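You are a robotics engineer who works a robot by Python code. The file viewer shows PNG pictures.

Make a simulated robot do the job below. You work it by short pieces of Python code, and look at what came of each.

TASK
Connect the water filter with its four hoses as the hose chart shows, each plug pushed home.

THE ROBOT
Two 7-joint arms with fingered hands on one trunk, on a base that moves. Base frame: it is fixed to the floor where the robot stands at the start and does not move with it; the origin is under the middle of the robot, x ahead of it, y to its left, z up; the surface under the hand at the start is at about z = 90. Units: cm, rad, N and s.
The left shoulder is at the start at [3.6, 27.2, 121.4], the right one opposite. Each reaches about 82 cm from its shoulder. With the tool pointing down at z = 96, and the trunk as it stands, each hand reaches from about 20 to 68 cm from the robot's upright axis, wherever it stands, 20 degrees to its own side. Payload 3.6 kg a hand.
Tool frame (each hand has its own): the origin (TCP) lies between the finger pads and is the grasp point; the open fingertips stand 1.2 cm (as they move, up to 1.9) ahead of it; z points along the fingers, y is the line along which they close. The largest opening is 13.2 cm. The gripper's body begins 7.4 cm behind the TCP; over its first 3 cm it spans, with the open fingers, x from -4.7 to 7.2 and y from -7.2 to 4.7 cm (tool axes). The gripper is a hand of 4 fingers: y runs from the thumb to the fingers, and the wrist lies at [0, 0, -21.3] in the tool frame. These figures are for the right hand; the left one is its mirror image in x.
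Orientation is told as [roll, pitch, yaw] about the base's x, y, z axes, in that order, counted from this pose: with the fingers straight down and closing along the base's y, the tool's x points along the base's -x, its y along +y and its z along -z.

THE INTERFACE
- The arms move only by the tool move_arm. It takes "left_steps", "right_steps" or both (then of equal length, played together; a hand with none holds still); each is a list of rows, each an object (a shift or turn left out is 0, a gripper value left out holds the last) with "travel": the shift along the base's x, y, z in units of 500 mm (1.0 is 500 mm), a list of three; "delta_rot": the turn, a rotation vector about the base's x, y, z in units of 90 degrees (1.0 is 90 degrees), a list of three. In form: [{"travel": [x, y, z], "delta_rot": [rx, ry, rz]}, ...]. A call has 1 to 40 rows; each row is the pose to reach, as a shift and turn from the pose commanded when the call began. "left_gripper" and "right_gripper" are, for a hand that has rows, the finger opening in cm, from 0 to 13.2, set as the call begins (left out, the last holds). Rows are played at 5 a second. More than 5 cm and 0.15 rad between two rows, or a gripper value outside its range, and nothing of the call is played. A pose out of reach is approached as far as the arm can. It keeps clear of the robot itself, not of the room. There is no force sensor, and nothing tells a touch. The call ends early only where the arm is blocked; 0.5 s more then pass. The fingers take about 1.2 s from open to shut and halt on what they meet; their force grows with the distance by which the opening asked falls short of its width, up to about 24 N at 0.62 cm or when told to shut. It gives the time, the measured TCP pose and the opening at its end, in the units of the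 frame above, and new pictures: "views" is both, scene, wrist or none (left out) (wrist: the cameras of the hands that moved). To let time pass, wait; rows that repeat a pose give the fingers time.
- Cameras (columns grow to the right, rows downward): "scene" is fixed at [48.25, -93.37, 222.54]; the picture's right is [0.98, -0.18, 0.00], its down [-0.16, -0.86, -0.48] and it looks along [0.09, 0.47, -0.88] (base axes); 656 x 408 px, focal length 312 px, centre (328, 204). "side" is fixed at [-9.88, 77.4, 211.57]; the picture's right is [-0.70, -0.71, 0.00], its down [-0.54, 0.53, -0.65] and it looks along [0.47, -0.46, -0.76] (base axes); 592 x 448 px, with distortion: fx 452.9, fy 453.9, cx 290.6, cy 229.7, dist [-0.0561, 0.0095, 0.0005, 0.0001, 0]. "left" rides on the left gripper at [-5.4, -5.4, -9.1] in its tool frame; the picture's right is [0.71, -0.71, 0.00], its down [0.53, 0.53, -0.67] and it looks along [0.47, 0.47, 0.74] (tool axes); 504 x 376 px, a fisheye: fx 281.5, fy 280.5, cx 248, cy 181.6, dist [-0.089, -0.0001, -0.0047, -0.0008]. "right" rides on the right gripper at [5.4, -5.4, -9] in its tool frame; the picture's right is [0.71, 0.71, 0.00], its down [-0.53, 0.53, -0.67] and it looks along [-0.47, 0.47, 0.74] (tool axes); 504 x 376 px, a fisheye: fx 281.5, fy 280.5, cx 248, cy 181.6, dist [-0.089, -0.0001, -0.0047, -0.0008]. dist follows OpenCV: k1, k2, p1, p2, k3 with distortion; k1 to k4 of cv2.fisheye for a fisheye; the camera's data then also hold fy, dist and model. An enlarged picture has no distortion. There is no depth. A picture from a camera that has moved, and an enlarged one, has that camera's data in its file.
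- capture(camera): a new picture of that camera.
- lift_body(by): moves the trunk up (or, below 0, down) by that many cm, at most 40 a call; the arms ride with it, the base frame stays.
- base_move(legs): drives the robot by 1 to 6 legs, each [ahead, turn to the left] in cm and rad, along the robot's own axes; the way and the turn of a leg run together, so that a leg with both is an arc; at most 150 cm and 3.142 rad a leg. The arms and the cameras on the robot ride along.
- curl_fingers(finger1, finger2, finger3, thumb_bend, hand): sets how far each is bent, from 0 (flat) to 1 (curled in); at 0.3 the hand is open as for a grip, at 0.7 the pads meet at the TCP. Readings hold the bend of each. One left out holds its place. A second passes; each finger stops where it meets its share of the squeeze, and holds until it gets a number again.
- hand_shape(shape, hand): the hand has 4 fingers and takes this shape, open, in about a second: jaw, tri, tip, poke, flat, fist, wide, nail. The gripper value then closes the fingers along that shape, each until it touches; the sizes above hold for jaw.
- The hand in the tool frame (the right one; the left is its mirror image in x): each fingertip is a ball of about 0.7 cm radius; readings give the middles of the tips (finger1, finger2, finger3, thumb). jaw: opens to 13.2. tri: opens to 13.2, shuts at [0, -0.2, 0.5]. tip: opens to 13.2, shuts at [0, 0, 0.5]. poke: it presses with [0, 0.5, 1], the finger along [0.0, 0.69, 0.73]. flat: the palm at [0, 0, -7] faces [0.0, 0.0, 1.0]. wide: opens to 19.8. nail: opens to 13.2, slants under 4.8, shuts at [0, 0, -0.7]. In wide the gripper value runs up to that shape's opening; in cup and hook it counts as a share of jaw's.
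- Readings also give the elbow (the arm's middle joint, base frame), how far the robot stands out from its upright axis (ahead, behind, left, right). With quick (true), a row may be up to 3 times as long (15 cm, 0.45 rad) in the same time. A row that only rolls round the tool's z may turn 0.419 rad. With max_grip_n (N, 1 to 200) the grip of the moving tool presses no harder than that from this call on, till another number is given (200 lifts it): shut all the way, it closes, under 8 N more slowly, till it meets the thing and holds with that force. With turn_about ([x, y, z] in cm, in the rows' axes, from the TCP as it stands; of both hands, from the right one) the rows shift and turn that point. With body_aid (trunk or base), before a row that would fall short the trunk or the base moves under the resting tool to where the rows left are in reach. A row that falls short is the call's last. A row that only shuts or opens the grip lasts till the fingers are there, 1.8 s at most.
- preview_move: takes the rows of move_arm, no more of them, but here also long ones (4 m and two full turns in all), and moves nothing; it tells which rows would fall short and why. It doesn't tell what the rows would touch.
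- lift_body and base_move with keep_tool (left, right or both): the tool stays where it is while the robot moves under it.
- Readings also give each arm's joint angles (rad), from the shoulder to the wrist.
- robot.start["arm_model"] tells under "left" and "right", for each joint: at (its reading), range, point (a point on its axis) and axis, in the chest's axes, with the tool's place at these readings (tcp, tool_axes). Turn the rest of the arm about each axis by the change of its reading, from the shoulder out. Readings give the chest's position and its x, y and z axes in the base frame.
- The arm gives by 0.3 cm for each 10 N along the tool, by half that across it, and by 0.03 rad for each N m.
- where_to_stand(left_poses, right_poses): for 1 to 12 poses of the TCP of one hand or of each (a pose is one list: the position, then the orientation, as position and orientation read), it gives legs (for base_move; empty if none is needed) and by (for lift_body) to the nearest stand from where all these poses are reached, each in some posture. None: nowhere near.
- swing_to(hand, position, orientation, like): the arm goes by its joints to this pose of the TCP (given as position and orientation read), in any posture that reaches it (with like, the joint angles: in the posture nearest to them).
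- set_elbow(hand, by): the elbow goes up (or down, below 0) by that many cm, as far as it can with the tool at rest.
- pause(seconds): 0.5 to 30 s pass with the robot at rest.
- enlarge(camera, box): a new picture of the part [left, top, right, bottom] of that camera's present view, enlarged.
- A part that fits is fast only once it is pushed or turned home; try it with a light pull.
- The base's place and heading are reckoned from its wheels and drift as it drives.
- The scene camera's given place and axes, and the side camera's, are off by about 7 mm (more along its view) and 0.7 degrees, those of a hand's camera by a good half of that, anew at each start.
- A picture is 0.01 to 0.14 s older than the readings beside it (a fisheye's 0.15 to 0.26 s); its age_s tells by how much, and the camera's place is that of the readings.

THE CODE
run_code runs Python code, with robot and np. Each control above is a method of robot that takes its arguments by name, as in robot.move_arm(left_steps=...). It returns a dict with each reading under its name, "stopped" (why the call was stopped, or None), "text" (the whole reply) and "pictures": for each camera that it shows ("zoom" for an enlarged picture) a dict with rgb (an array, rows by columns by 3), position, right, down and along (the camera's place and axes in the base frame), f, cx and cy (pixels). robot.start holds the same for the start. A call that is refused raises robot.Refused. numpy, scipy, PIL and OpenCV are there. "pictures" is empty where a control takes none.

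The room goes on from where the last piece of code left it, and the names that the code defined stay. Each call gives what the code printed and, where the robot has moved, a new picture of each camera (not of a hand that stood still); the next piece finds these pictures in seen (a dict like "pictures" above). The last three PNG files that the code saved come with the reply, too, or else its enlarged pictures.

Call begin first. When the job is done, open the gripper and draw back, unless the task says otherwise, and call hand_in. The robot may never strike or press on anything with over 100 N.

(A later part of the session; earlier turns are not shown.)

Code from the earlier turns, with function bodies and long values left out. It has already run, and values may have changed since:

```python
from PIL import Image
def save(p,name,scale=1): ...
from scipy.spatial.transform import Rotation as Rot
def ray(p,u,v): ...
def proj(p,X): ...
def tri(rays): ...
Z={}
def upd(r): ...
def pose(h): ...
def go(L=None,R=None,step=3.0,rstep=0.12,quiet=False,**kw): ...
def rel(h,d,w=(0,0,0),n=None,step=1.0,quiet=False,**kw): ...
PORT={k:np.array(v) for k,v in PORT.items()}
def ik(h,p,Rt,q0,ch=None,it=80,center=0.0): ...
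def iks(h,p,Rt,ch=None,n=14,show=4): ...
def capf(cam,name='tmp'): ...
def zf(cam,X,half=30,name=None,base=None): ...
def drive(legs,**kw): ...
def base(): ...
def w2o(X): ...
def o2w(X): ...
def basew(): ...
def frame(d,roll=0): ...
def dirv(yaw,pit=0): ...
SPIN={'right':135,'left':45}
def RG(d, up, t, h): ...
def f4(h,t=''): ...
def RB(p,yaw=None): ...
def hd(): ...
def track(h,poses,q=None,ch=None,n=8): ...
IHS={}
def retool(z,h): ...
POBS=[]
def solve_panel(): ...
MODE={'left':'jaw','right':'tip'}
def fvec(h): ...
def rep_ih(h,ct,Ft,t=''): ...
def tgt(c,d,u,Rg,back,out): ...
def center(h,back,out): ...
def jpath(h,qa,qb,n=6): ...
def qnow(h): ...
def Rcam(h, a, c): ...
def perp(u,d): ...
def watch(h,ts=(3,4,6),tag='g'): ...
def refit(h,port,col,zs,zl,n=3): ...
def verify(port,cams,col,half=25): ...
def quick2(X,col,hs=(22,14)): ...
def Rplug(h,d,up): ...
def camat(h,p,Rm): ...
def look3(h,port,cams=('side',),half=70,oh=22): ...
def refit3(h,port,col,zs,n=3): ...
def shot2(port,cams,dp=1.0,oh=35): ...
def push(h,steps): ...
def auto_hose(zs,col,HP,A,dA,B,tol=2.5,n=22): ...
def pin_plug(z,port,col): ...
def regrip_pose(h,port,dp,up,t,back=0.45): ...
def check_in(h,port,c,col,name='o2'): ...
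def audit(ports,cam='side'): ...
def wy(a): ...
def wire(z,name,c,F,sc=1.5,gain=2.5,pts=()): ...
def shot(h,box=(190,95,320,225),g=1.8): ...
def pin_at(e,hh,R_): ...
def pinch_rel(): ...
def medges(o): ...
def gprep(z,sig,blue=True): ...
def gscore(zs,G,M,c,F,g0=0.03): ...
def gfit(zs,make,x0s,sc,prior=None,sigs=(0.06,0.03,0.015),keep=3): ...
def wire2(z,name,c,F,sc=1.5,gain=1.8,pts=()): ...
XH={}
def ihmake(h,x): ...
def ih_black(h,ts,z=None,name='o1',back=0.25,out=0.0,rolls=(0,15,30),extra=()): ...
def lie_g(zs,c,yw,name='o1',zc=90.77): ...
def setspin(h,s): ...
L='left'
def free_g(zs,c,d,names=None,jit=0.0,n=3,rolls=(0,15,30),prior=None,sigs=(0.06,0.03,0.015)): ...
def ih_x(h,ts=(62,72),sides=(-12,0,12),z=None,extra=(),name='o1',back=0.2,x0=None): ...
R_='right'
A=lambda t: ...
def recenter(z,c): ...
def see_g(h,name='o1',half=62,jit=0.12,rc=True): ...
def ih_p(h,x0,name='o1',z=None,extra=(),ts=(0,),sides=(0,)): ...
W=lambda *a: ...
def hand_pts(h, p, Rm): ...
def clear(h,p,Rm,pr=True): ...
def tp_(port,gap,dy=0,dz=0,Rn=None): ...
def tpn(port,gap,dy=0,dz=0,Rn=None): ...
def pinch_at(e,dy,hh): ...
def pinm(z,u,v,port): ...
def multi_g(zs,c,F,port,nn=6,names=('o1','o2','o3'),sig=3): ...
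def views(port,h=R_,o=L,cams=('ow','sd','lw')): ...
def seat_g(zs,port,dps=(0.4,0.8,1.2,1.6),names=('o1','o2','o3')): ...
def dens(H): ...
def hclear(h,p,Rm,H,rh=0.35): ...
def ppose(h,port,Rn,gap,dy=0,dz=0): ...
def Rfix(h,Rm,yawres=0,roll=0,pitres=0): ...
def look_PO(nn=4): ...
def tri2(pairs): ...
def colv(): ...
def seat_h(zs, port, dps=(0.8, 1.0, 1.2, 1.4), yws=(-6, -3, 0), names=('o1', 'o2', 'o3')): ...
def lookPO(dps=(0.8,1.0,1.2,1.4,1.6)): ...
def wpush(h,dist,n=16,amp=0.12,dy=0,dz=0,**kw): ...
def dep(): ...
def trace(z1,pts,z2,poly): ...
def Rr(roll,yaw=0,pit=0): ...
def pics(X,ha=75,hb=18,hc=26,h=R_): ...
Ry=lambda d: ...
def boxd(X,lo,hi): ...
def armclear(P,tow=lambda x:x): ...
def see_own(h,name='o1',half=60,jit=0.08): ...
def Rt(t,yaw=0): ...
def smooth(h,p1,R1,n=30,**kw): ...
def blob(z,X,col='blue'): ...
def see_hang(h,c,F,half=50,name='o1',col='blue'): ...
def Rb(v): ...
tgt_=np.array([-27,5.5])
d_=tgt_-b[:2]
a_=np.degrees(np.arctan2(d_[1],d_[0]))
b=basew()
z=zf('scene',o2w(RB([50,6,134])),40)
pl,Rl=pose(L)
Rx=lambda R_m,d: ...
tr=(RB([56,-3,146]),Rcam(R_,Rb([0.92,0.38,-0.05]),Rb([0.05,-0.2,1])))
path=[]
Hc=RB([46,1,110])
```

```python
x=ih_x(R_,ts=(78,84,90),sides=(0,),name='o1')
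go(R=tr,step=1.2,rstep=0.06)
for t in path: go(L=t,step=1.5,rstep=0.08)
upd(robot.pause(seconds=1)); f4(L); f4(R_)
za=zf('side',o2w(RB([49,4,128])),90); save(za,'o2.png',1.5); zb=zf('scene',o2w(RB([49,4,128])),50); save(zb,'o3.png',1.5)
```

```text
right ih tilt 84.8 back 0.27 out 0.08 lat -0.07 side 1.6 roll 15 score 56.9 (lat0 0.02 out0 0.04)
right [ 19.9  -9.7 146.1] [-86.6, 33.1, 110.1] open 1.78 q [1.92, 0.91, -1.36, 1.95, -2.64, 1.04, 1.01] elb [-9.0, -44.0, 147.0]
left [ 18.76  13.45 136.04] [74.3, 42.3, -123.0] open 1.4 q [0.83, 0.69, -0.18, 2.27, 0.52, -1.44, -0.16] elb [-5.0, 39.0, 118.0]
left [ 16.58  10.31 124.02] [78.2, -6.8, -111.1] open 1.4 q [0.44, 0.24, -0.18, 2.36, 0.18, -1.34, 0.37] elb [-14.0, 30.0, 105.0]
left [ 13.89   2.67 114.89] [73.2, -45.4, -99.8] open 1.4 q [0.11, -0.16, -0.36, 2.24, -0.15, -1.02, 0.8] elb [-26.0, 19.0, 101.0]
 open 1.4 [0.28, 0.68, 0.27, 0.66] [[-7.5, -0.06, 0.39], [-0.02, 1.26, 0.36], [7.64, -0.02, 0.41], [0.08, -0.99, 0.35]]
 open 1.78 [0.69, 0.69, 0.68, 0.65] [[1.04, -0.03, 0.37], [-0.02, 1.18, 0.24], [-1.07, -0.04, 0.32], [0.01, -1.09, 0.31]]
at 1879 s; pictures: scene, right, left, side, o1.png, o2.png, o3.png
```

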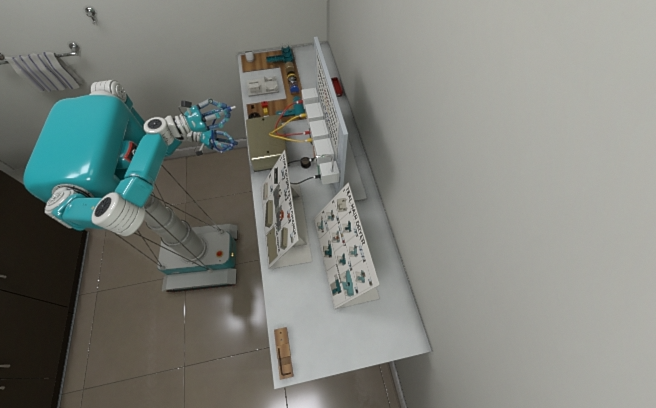

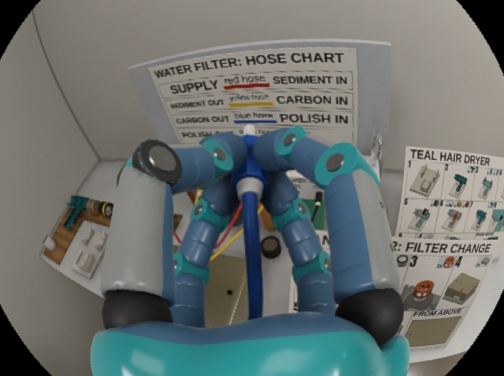

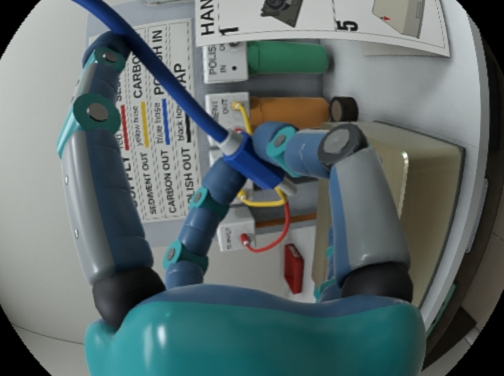

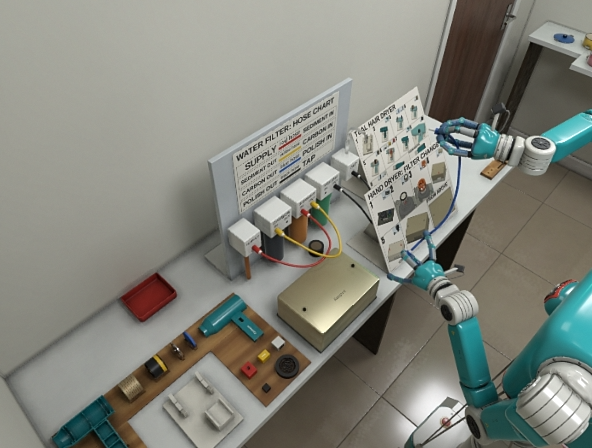

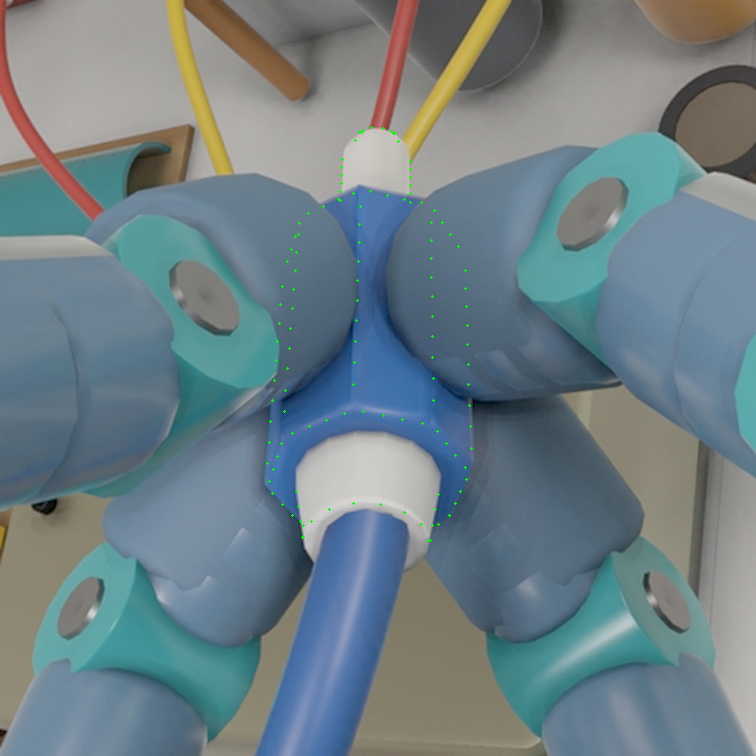

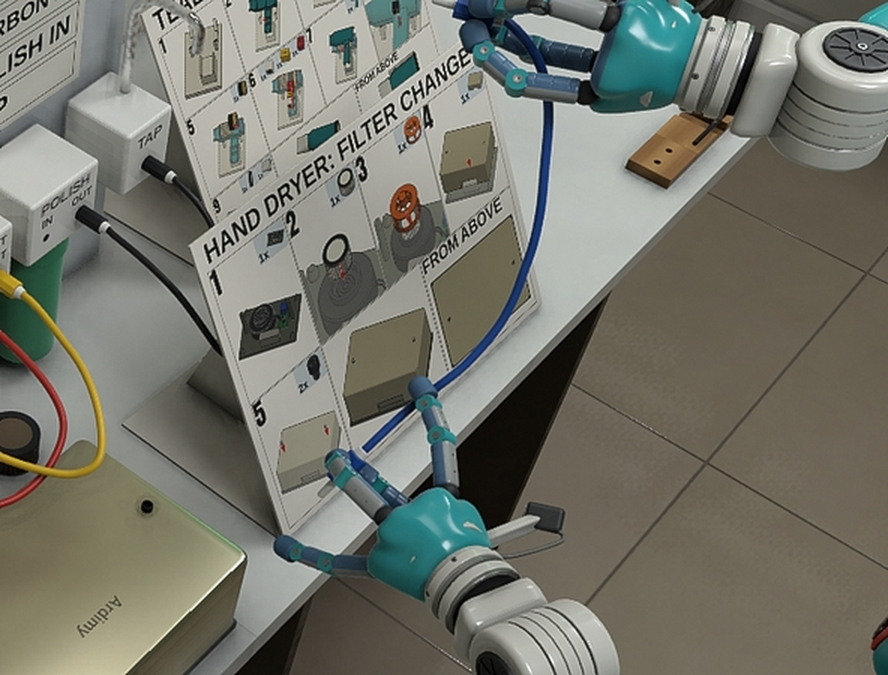

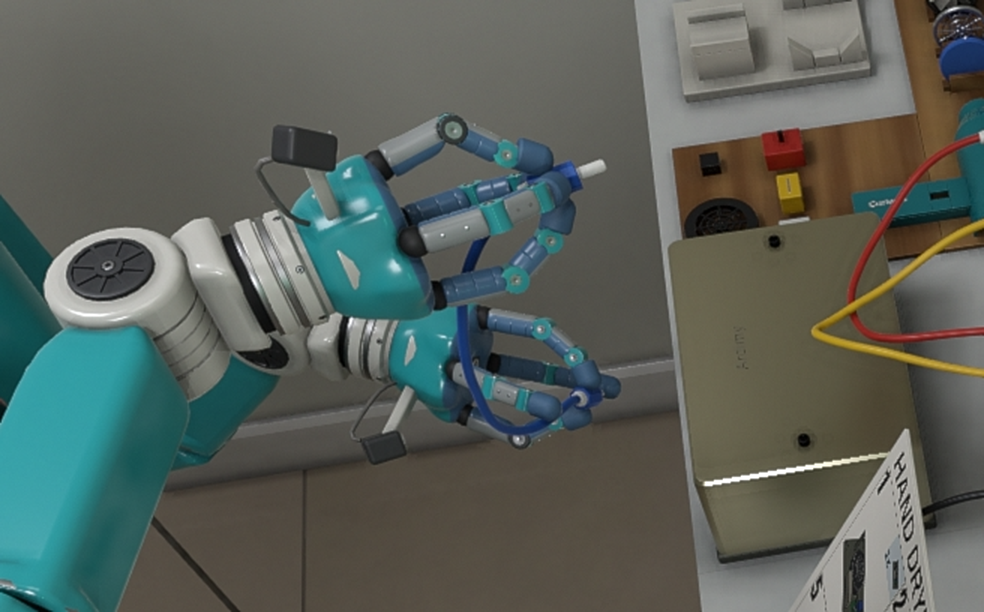

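```python
p,Rm=pose(R_); go(R=(RB([58,7,148.5]),Rm),step=1.0)
rel(L,(0,0,0),n=5,left_gripper=6.0)
p,Rm=pose(L); t=(p-6*Rm[:,2]+Rb([0,6,0]),Rm); track(L,[t]); go(L=t,step=1.0)
upd(robot.pause(seconds=3)); f4(R_); x=ih_x(R_,ts=(78,84),sides=(0,),name='o1')
za=zf('side',o2w(RB([49,6,125])),90); save(za,'o2.png',1.5); zb=zf('scene',o2w(RB([49,6,125])),50); save(zb,'o3.png',1.5)
```

```text
right [ 22.76   0.03 148.48] [-86.5, 33.1, 110.3] open 1.78 q [2.02, 0.59, -1.37, 1.6, -2.59, 1.03, 0.97] elb [-6.0, -34.0, 149.0]
left [ 14.01   2.85 115.03] [73.1, -45.3, -99.8] open 6.11 q [0.11, -0.16, -0.36, 2.24, -0.14, -1.02, 0.8] elb [-26.0, 19.0, 101.0]
left [  9.   11.  116.3] [-0.1  -0.38 -0.09  2.49  0.19 -1.16  0.3 ] err 0.4 margin 0.00 elbow [-32.  14. 102.] wrist [-10.  19. 120.]
left [  9.25  10.66 116.07] [73.1, -45.3, -99.8] open 6.11 q [-0.02, -0.01, -0.24, 2.51, 0.07, -1.13, 0.76] elb [-29.0, 24.0, 99.0]
 open 1.78 [0.69, 0.69, 0.68, 0.65] [[1.04, -0.03, 0.37], [-0.02, 1.18, 0.24], [-1.07, -0.04, 0.32], [0.01, -1.09, 0.31]]
right ih tilt 85.4 back 0.32 out 0.07 lat -0.08 side -1.3 roll 14 score 59.4 (lat0 0.02 out0 0.04)
at 1894 s; pictures: scene, right, left, side, o1.png, o2.png, o3.png
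```

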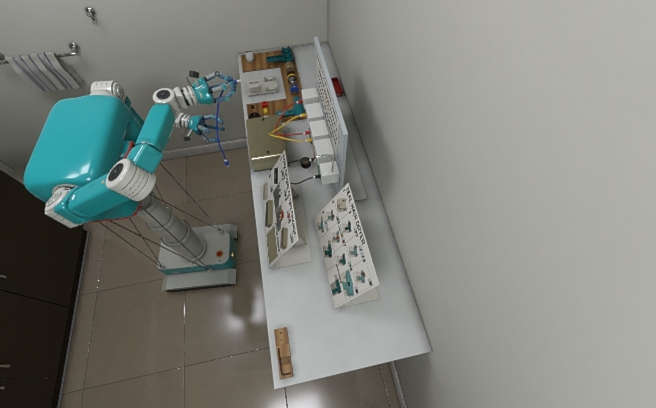

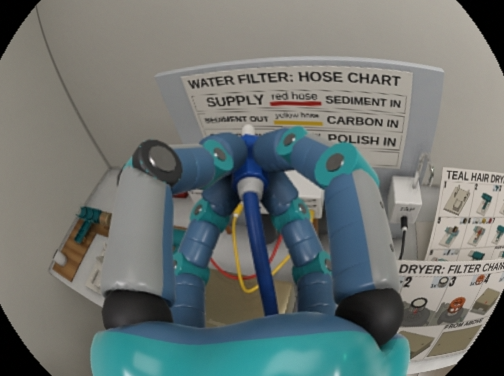

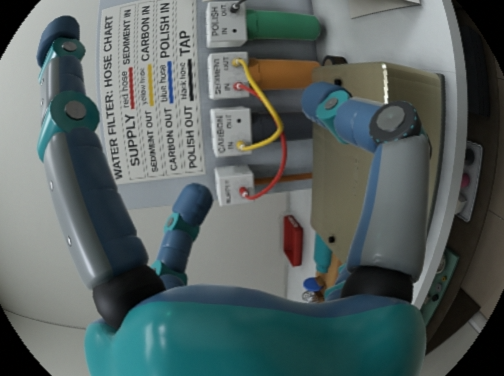

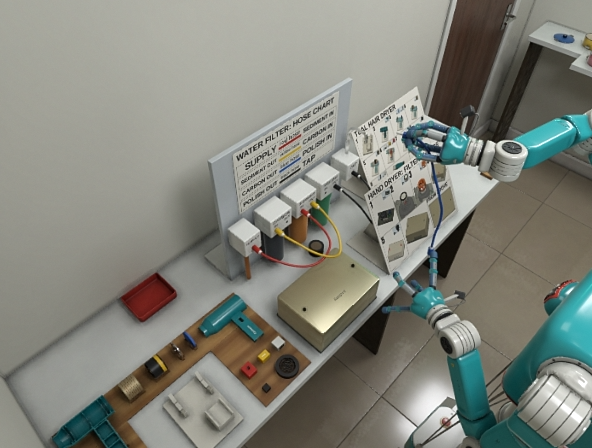

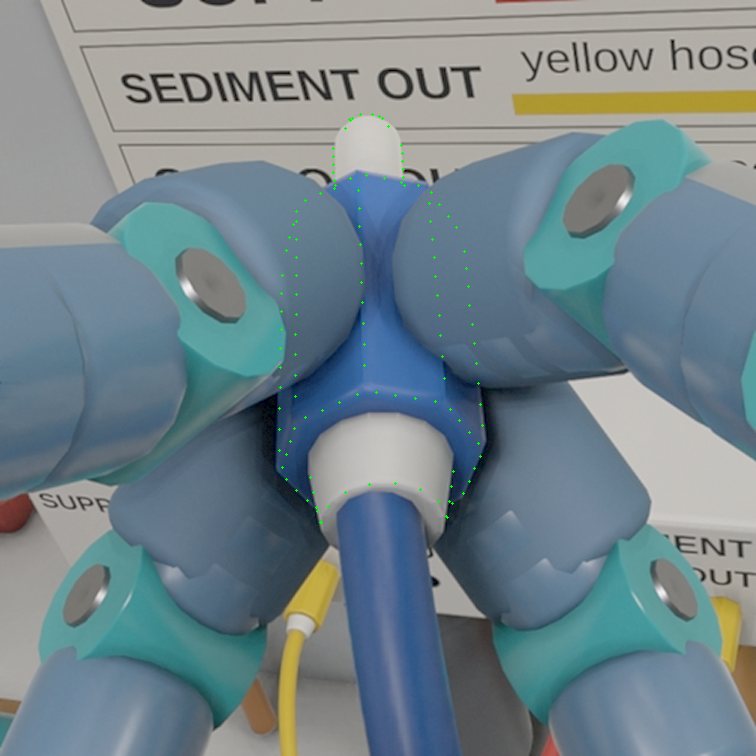

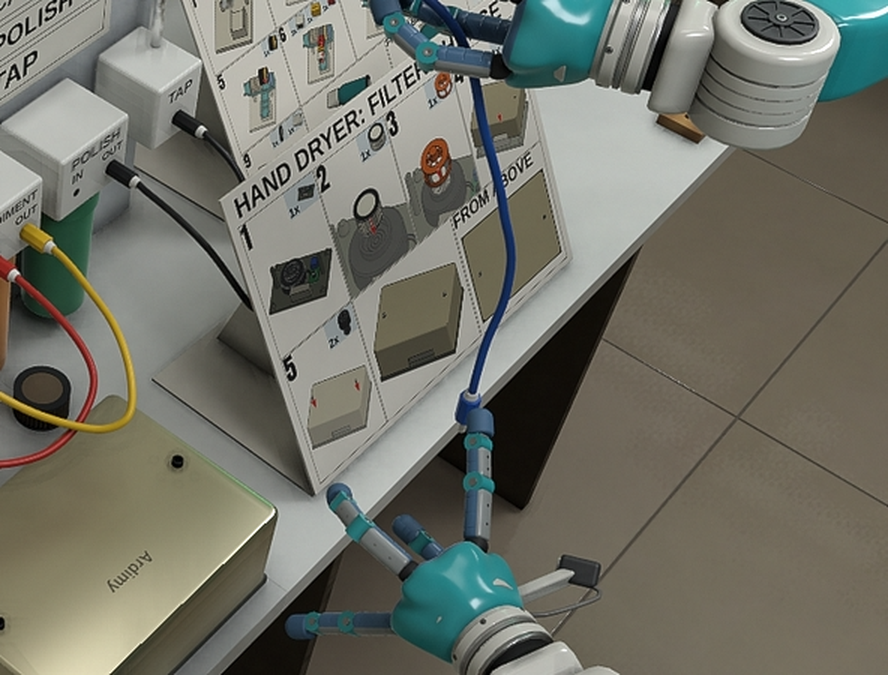

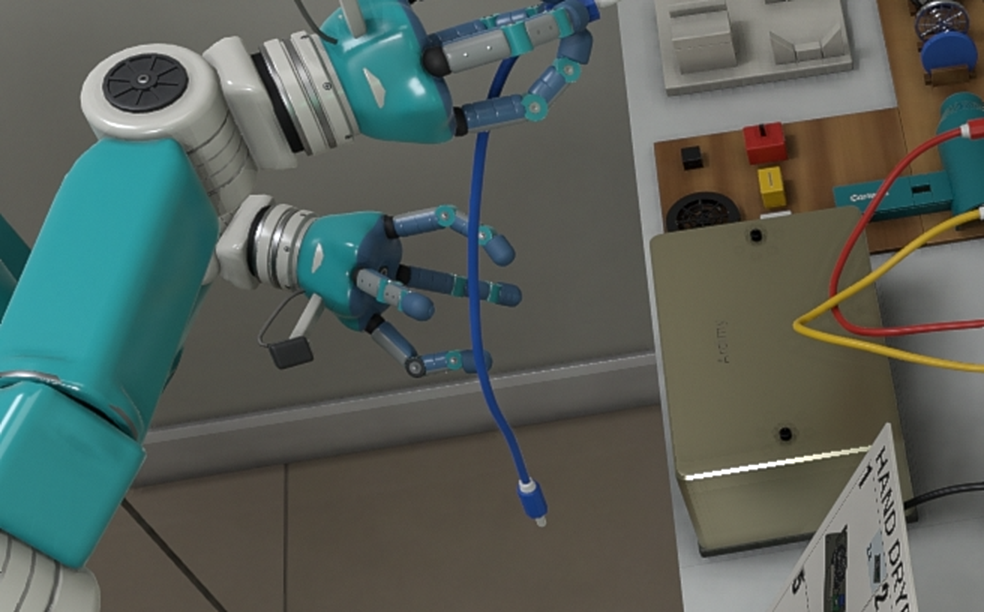

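```python
Xw,res=tri([ray(za,470/1.5,410/1.5),ray(zb,533/1.5,502/1.5)]); print(Xw,res)
b_=capf(L)
zc=retool(zf(L,PORT['SI'],75),L); save(zc,'o1.png',1.5)
print({k:(proj(zc,PORT[k])[0]*1.5).round() for k in PORT})
```

```text
[ 20.01  -6.39 112.57] [0.1405298135290785, 0.14052981352907026]
{'SU': array([419., 858.]), 'CI': array([409., 691.]), 'CO': array([404., 601.]), 'SI': array([396., 461.]), 'SO': array([390., 356.]), 'PI': array([381., 194.]), 'PO': array([374.,  70.]), 'TA': array([ 359., -208.])}
at 1898 s; pictures: o1.png
```

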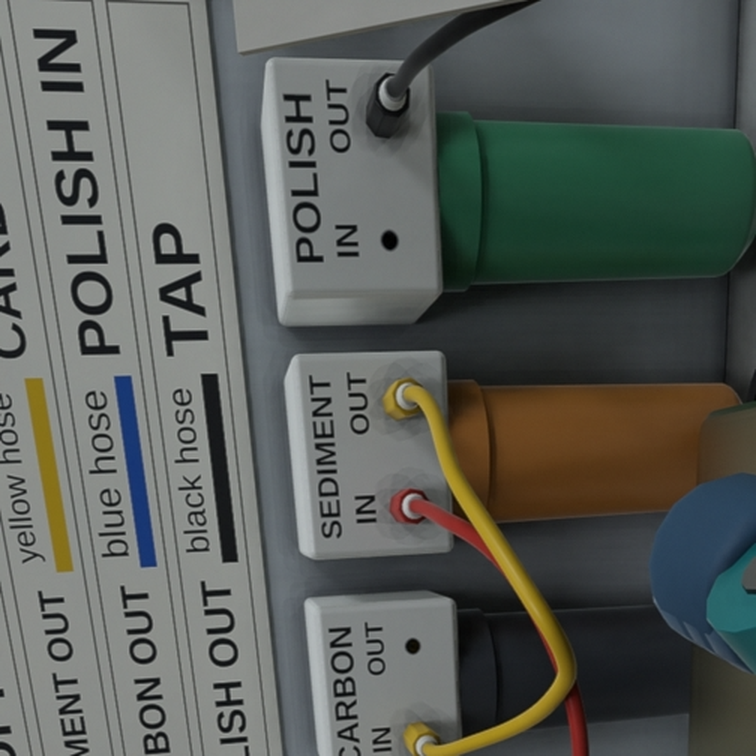

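```python
POBS.clear(); POBS.append([(k,*ray(zc,u/1.5,v/1.5),0) for k,(u,v) in (('PI',(389,240)),('CO',(413,646)),('SI',(407,507)),('SO',(401,400)),('PO',(387,119)))])
solve_panel(); print(basew())
Hc=w2o(Xw); print(Hc)
p,Rm=pose(L); go(L=(p+Rb([3,8,3]),Rm))
upd(robot.hand_shape(shape='jaw',hand=L)); MODE[L]='jaw'; rel(L,(0,0,0),n=3,left_gripper=4.4,quiet=True); print(SPIN)
uL=dirv(112+hd()); Rg=RG([0,0,-1],uL,46,L); pre=Hc-10*Rg[:,2]+1.0*uL
q,err,mar,P=ik(L,pre,Rg,[1.18,0.78,-1.17,1.86,1.39,-0.8,-0.82],center=0.3); print(q,err,mar); jpath(L,qnow(L),q)
```

```text
panel yaw -0.54 dz -0.07 rms 0.050 views 1 SU [ 49.35  28.23 109.89] PO [ 50.    -8.08 109.89]
[-26.8   -4.13  -3.93]
[ 11.2   -5.15 112.57]
left [ 12.8   18.46 119.2 ] [73.1, -45.3, -99.8] open 6.11 q [0.13, 0.14, 0.1, 2.48, 0.42, -1.24, 0.72] elb [-24.0, 30.0, 101.0]
{'right': 135, 'left': 45}
[ 1.25  1.07 -1.03  2.11  1.53 -0.9  -0.65] 5.6337801085213646e-14 0.3794267231537898
    [ 12.8  18.6 119.4] z [ 0.91 -0.37 -0.21] cam [-0.37 -0.93  0.03] wrist [ -7.  26. 124.] elb [-24.  29. 101.]
    [ 12.    8.6 123.6] z [ 0.75 -0.64 -0.15] cam [-0.65 -0.69 -0.31] wrist [ -4.  22. 127.] elb [-17.  32. 103.]
    [  9.2   1.3 124.8] z [ 0.55 -0.81 -0.21] cam [-0.72 -0.33 -0.61] wrist [ -2.  19. 129.] elb [-12.  35. 108.]
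    [  6.6  -2.6 123.6] z [ 0.37 -0.86 -0.34] cam [-0.63  0.03 -0.77] wrist [ -1.  16. 131.] elb [ -7.  38. 113.]
    [  5.6  -3.3 121.4] z [ 0.25 -0.83 -0.5 ] cam [-0.48  0.34 -0.81] wrist [  0.  14. 132.] elb [ -5.  40. 119.]
    [  6.5  -1.3 119.8] z [ 0.2  -0.75 -0.63] cam [-0.32  0.56 -0.77] wrist [  2.  15. 133.] elb [ -4.  42. 126.]
    [  8.8   2.4 119.8] z [ 0.21 -0.66 -0.72] cam [-0.22  0.69 -0.69] wrist [  4.  17. 135.] elb [ -4.  44. 132.]
at 1906 s; pictures: scene, left, side
```

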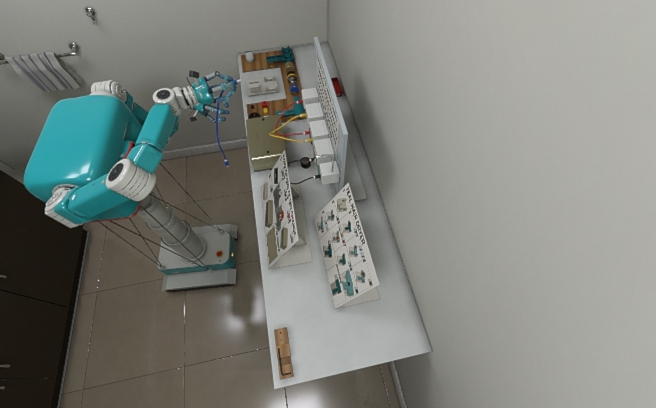

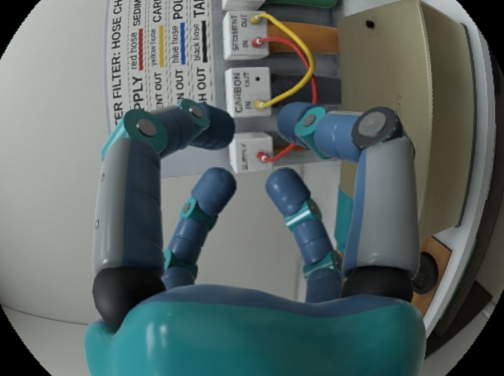

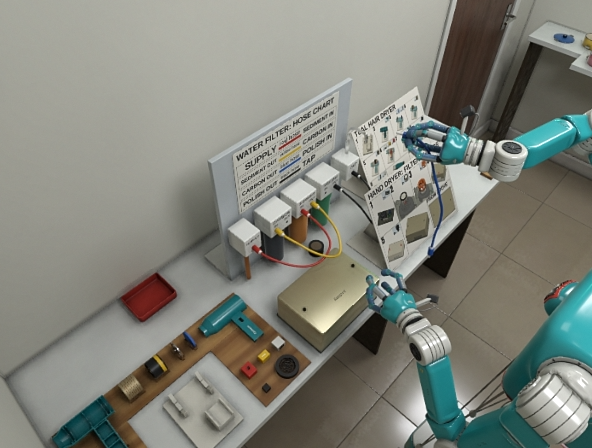

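```python
t0=(pre+np.array([5,8,-1]),Rg); track(L,[t0,(pre,Rg)])
go(L=t0); go(L=(pre,Rg),step=1.5); upd(robot.pause(seconds=1))
c,F=see_hang(L,Hc,frame([0.1,0,-1]),half=55)
```

```text
left [ 13.8  10.4 118.8] [ 0.84  0.96 -0.49  1.93  1.55 -1.26 -1.03] err 0.0 margin 0.08 elbow [ -7.  45. 122.] wrist [  9.  25. 134.]
left [  8.8   2.4 119.8] [ 1.01  0.9  -0.7   2.1   1.42 -1.18 -0.68] err 0.0 margin 0.39 elbow [ -4.  42. 125.] wrist [  4.  17. 135.]
left [ 13.93  10.39 118.68] [34.2, 29.5, 161.5] open 4.34 q [0.79, 0.84, -0.35, 1.92, 1.47, -1.41, -1.04] elb [-7.0, 43.0, 119.0]
left [  8.73   2.36 119.87] [34.3, 29.4, 161.6] open 4.34 q [0.89, 0.72, -0.48, 2.1, 1.32, -1.42, -0.73] elb [-4.0, 39.0, 119.0]
fit [ 11.36  -5.27 112.65] [-0.05 -0.01 -1.  ] score 87.1
at 1917 s; pictures: scene, left, side, o1.png
```

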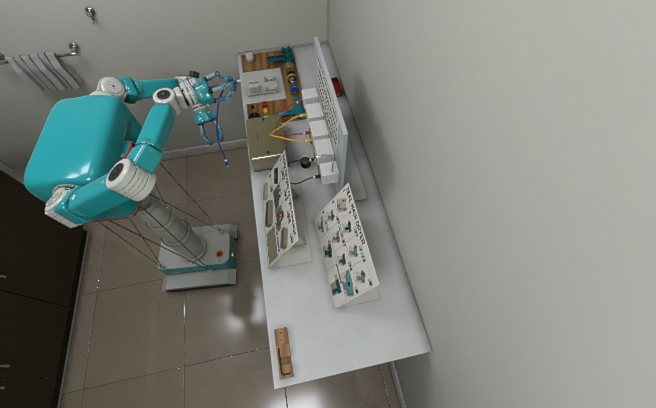

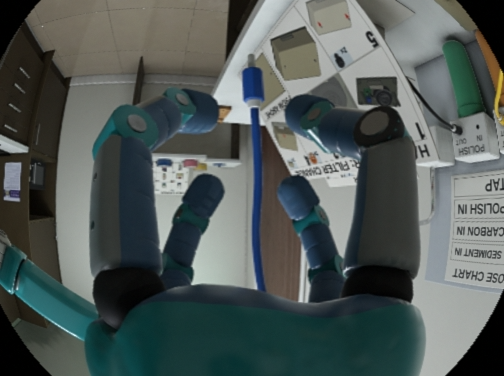

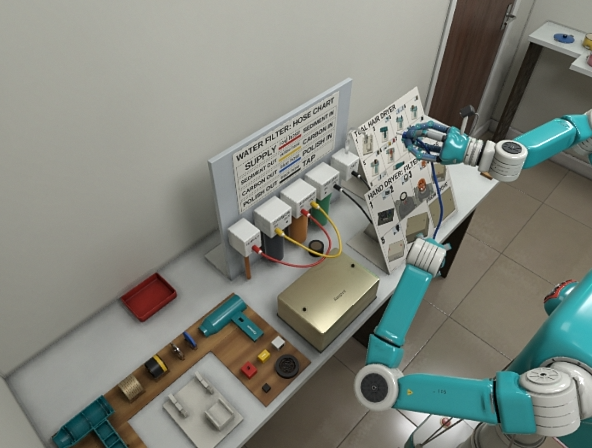

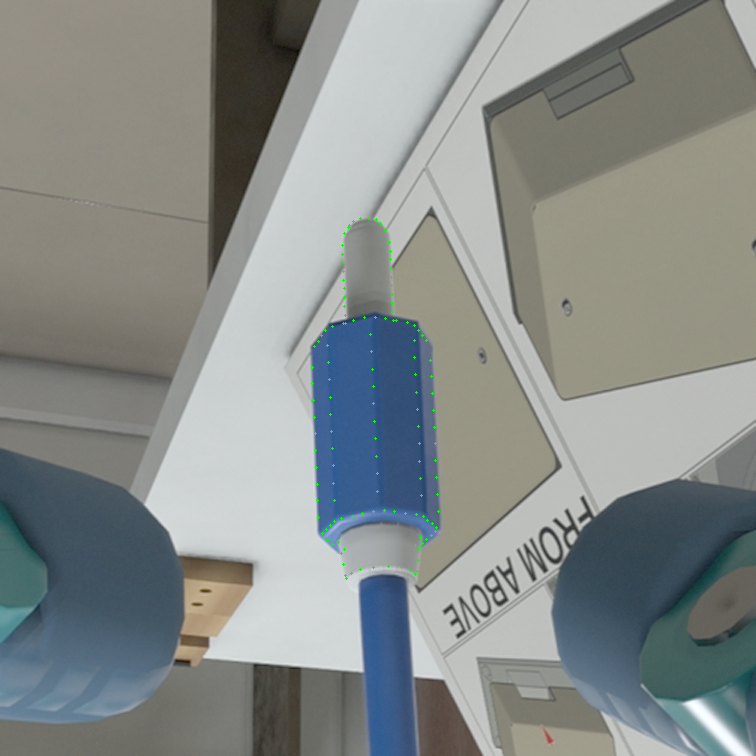

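```python
def multi_dir(z,c,F,h,pits=(-20,-10,0,10,20),name='o1'):
    p,Rm=pose(h); s=Rm@np.cross([0,0,1.],fvec(h)); o=np.array(z['position']); best=[]
    make=lambda x:(c+x[:3],Rot.from_rotvec(s*np.radians(x[3])).as_matrix()@F@Rot.from_rotvec(np.radians(x[4])*(F.T@np.cross(s,F[:,0]))).as_matrix()@Rot.from_euler('x',x[5],degrees=True).as_matrix())
    v=(c-o)/np.linalg.norm(c-o)
    x,sc=gfit([z],make,[np.r_[k*v,pt,0,r] for pt in pits for k in (-0.4,0.2) for r in (0,22)],(.1,.1,.1,3,2,6),keep=4); c2,F2=make(x)
    print('fit',c2.round(2),F2[:,0].round(2),'score %.0f'%sc); wire2(z,name,c2,F2); IHS[h]=(Rm.T@(c2-p),Rm.T@F2); rep_ih(h,*IHS[h]); return c2,F2
c,F=multi_dir(Z['sh'],c,F,L)
d=F[:,0]; u=perp(uL,d); Rg=RG(d,u,46,L); pg=tgt(c,d,u,Rg,0.35,0.2)
t=(pg-2.5*Rg[:,2]+0.8*u,Rg); track(L,[t,(pg,Rg)]); go(L=t,step=1.0); upd(robot.pause(seconds=1))
z=retool(zf(L,c,60),L); o,dd=blob(z,c); c=o+dd*np.linalg.norm(c-o); c,F=multi_dir(z,c,F,L,pits=(-8,0,8),name='o2')
```

```text
fit [ 11.21  -4.84 112.85] [-0.04 -0.05 -1.  ] score 92
left  tilt 48.0 side -3.0 | back 6.86 out 7.05 lat 0.17 | roll 32 tip [-0.9  -0.93 12.5 ]
left [ 10.4  -1.8 115.2] [ 0.93  0.72 -0.72  1.98  1.29 -1.16 -0.73] err 0.0 margin 0.41 elbow [ -3.  38. 120.] wrist [  7.  13. 130.]
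left [ 11.1  -4.3 113.5] [ 1.    0.7  -0.85  1.91  1.27 -1.05 -0.7 ] err 0.0 margin 0.52 elbow [ -2.  37. 121.] wrist [  7.  11. 128.]
left [ 10.21  -1.93 115.15] [38.2, 27.8, 163.8] open 4.34 q [0.84, 0.59, -0.57, 1.97, 1.21, -1.33, -0.78] elb [-5.0, 36.0, 116.0]
fit [ 10.79  -4.86 113.01] [-0.04 -0.06 -1.  ] score 93
left  tilt 46.7 side 0.1 | back 1.95 out 2.53 lat -0.24 | roll 30 tip [-1.22 -0.89  5.77]
at 1924 s; pictures: scene, left, side, o1.png, o2.png
```

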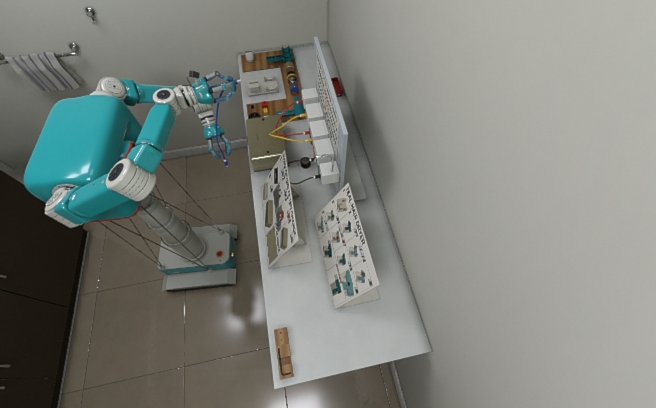

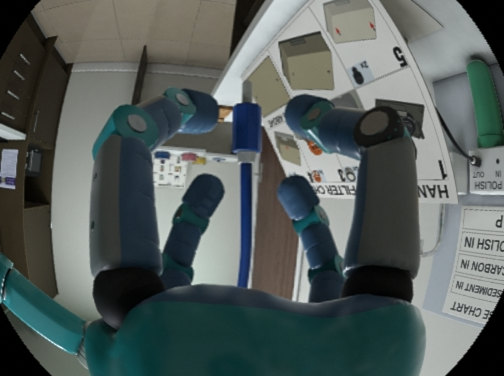

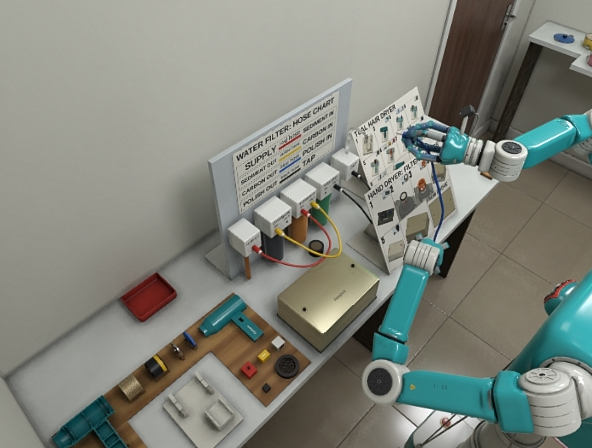

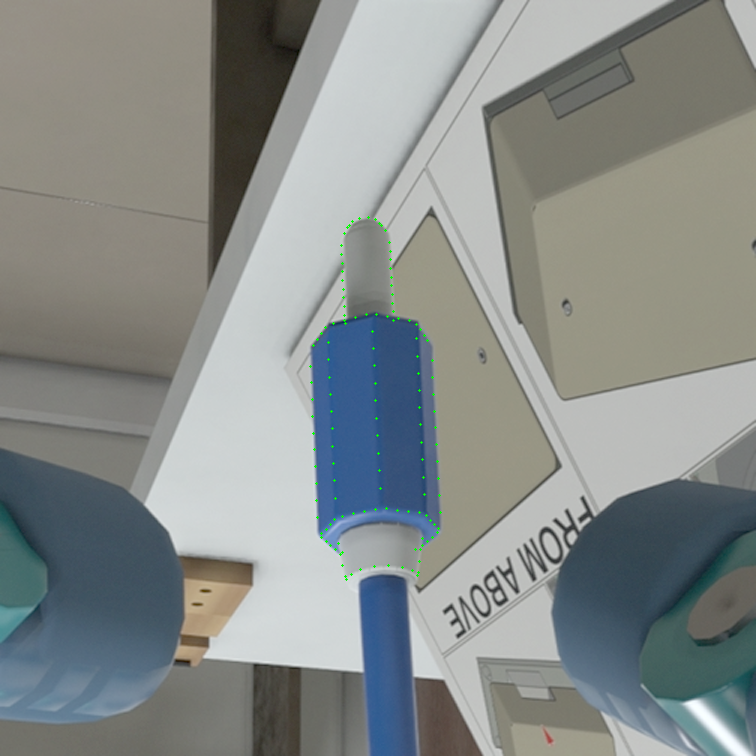

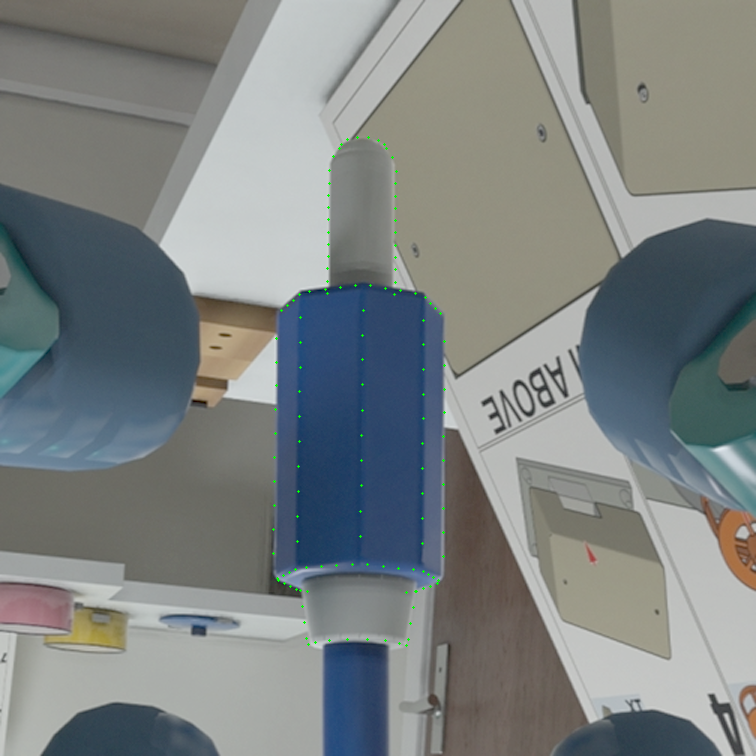

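```python
center(L,0.45,0.9); p,Rm=pose(L); c=p+Rm@IHS[L][0]; c,F=see_hang(L,c,F,half=62); rep_ih(L,*IHS[L])
center(L,0.45,0.22); p,Rm=pose(L); c=p+Rm@IHS[L][0]; c,F=see_hang(L,c,F,half=62); rep_ih(L,*IHS[L])
e=center(L,0.45,0.22); print(e)
rel(L,(0,0,0),n=6,left_gripper=1.0,max_grip_n=24); f4(L)
x=ih_x(L,ts=(55,65,75),sides=(0,),name='o2')
upd(robot.pause(seconds=2)); f4(L); x=ih_x(L,x0=x,name='o3')
```

```text
fit [ 10.94  -4.83 113.04] [-0.03 -0.09 -1.  ] score 98.8
left  tilt 48.4 side 0.2 | back 0.50 out 0.94 lat -0.01 | roll 32 tip [-1.11 -1.1   3.68]
fit [ 11.    -4.93 113.07] [-0.04 -0.08 -1.  ] score 96.8
left  tilt 48.0 side -0.1 | back 0.51 out 0.37 lat -0.00 | roll 32 tip [-1.43 -1.42  3.29]
[ 0.04 -0.15 -0.05]
left [ 10.9   -4.27 113.85] [38.2, 27.8, 163.8] open 1.5 q [0.86, 0.53, -0.62, 1.91, 1.16, -1.3, -0.78] elb [-4.0, 34.0, 115.0]
 open 1.5 [0.68, 0.67, 0.67, 0.66] [[-1.16, -0.01, 0.39], [0.01, 1.21, 0.42], [1.33, -0.03, 0.41], [0.01, -1.1, 0.39]]
left ih tilt 70.2 back 0.43 out 0.14 lat -0.00 side -1.0 roll 25 score 73.4 (lat0 0.02 out0 0.10)
 open 1.5 [0.68, 0.67, 0.67, 0.66] [[-1.16, -0.01, 0.39], [0.01, 1.21, 0.42], [1.33, -0.03, 0.41], [0.01, -1.1, 0.39]]
left ih tilt 70.6 back 0.44 out 0.15 lat -0.01 side -0.6 roll 26 score 73.0 (lat0 0.02 out0 0.10)
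at 1937 s; pictures: scene, left, side, o1.png, o2.png, o3.png
```

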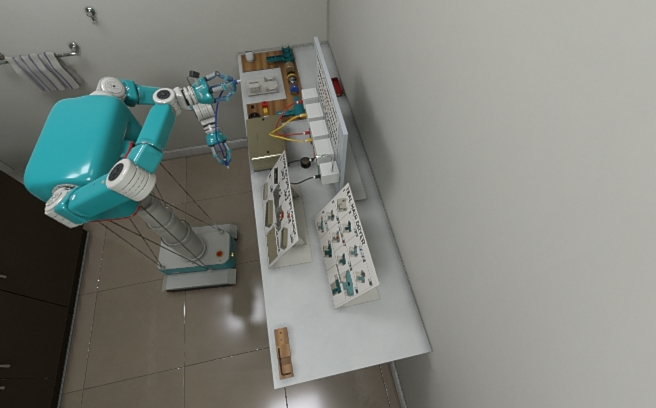

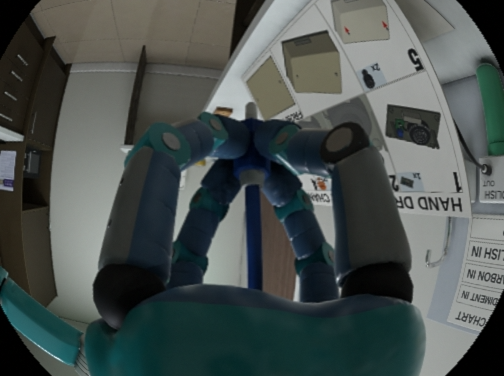

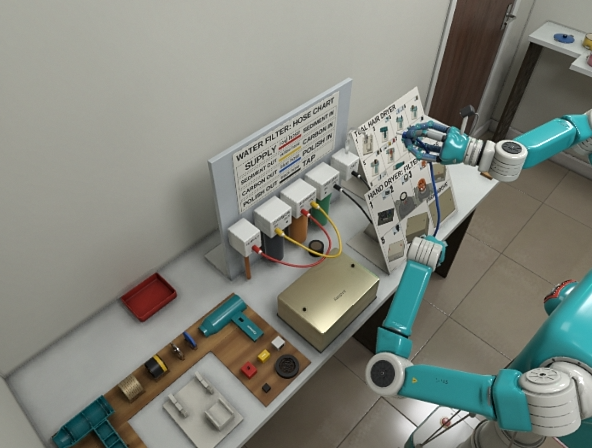

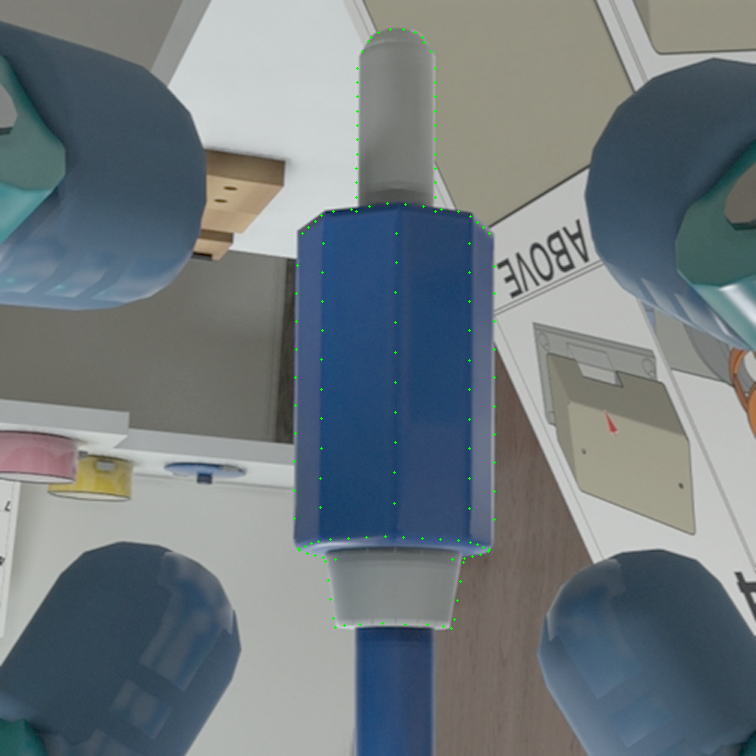

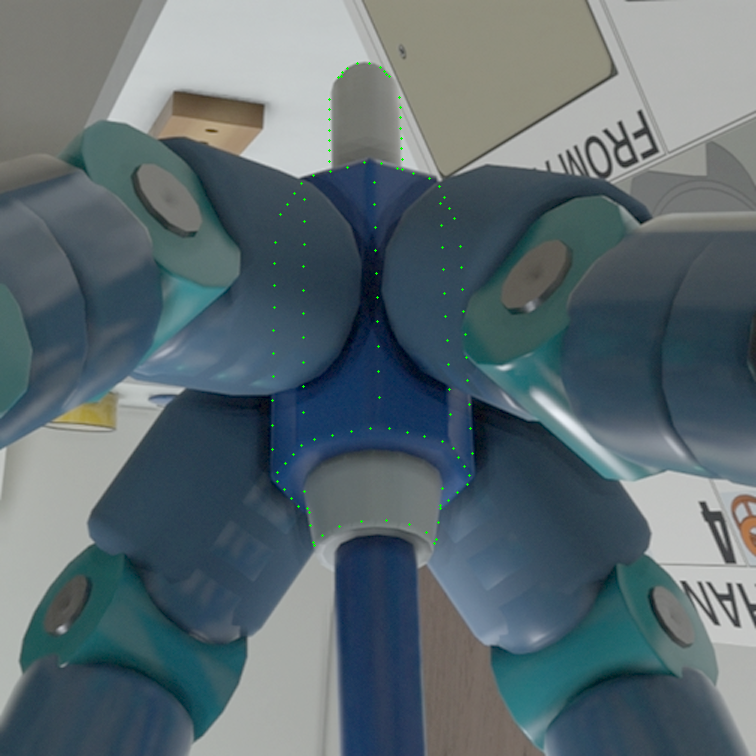

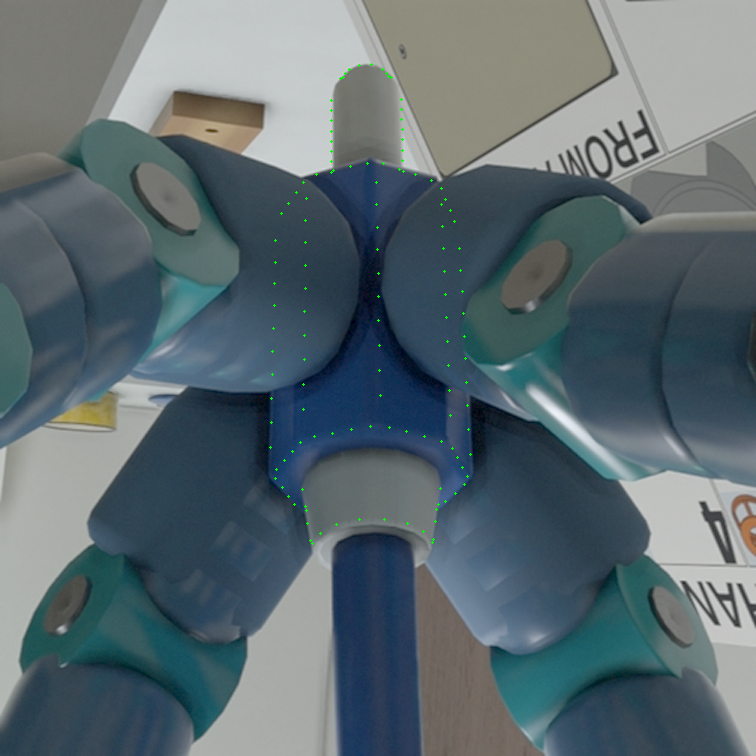

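```python
SL=[(RB([48,10,119]),Rcam(L,Rb([0.6,-0.5,-0.62]),Rb([0,0.8,-0.6]))),(RB([52,14,128]),Rcam(L,Rb([0.88,-0.28,-0.4]),Rb([0.3,0.95,0]))),(RB([55,14,135]),Rcam(L,Rb([0.94,-0.05,-0.33]),Rb([0.3,0.3,0.9])))]
Rr0=pose(R_)[1]
SR=[(RB([57,0,145]),Rr0),(RB([56,-6,140]),Rcam(R_,Rb([0.93,0.28,-0.2]),Rb([0.1,-0.2,1]))),(RB([56,-8,137]),Rcam(R_,Rb([0.94,0.15,-0.3]),Rb([0.3,-0.1,1])))]
track(L,SL); track(R_,SR)
for a,b in zip(SL,SR): go(L=a,R=b,step=1.2,rstep=0.08)
upd(robot.pause(seconds=1)); f4(L); f4(R_); x=ih_x(L,x0=XH[L],name='o1')
za=zf('side',o2w(RB([50,3,130])),80); save(za,'o2.png',1.5); zb=zf('scene',o2w(RB([50,3,130])),45); save(zb,'o3.png',1.5)
```

```text
left [ 13.    3.8 119. ] [ 0.94  0.88 -0.73  2.22  0.88 -1.22 -0.76] err 0.0 margin 0.27 elbow [ -5.  42. 122.] wrist [  1.  15. 132.]
left [ 17.3   7.5 128. ] [ 1.24  1.04 -0.94  2.28  0.58 -1.29 -1.1 ] err 0.0 margin 0.21 elbow [ -4.  43. 132.] wrist [ -1.  15. 136.]
left [ 20.3   7.2 135. ] [ 1.76  1.02 -1.34  2.14  0.67 -1.4  -2.  ] err 0.0 margin 0.23 elbow [ -3.  39. 144.] wrist [  0.  10. 142.]
right [ 21.2  -6.9 145. ] [ 1.97  0.81 -1.45  1.87 -2.68  1.03  1.09] err 0.0 margin 0.17 elbow [ -8. -41. 148.] wrist [  1. -14. 146.]
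right [ 19.8 -12.8 140. ] [ 1.93  0.93 -1.47  2.02 -2.55  1.12  1.07] err 0.0 margin 0.18 elbow [ -9. -45. 147.] wrist [ -1. -17. 144.]
right [ 19.6 -14.8 137. ] [ 1.97  0.9  -1.54  2.02 -2.44  1.23  1.04] err 0.0 margin 0.31 elbow [ -9. -44. 148.] wrist [ -1. -16. 143.]
left [ 13.12   3.78 118.83] [8.8, 51.1, 147.1] open 1.5 q [0.86, 0.78, -0.61, 2.22, 0.85, -1.32, -0.84] elb [-5.0, 40.0, 119.0]
right [ 21.24  -6.76 144.92] [-86.6, 32.9, 110.2] open 1.8 q [1.92, 0.8, -1.39, 1.87, -2.68, 1.05, 1.04] elb [-8.0, -41.0, 147.0]
left [ 17.07   7.37 127.98] [-58.5, 40.6, 89.5] open 1.49 q [1.1, 0.93, -0.76, 2.28, 0.56, -1.39, -1.24] elb [-3.0, 42.0, 127.0]
right [ 19.6  -12.71 139.98] [-76.1, 31.9, 109.6] open 1.8 q [1.9, 0.92, -1.42, 2.02, -2.54, 1.15, 1.03] elb [-9.0, -45.0, 147.0]
left [ 20.34   7.14 135.01] [-68.4, -24.9, 73.1] open 1.5 q [1.58, 0.96, -1.11, 2.12, 0.62, -1.5, -2.15] elb [-2.0, 39.0, 139.0]
right [ 19.63 -14.93 137.11] [-68.2, 35.2, 107.4] open 1.8 q [1.91, 0.9, -1.46, 2.01, -2.45, 1.26, 0.98] elb [-9.0, -44.0, 147.0]
 open 1.5 [0.68, 0.67, 0.67, 0.66] [[-1.16, -0.01, 0.39], [0.03, 1.28, 0.44], [1.33, -0.03, 0.41], [0.01, -1.1, 0.39]]
 open 1.8 [0.69, 0.69, 0.68, 0.65] [[1.04, -0.03, 0.37], [-0.02, 1.18, 0.24], [-1.14, -0.07, 0.27], [0.01, -1.09, 0.31]]
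left ih tilt 72.7 back 0.41 out 0.18 lat -0.02 side 0.6 roll 61 score 66.0 (lat0 -0.00 out0 0.12)
at 1947 s; pictures: scene, right, left, side, o1.png, o2.png, o3.png
```

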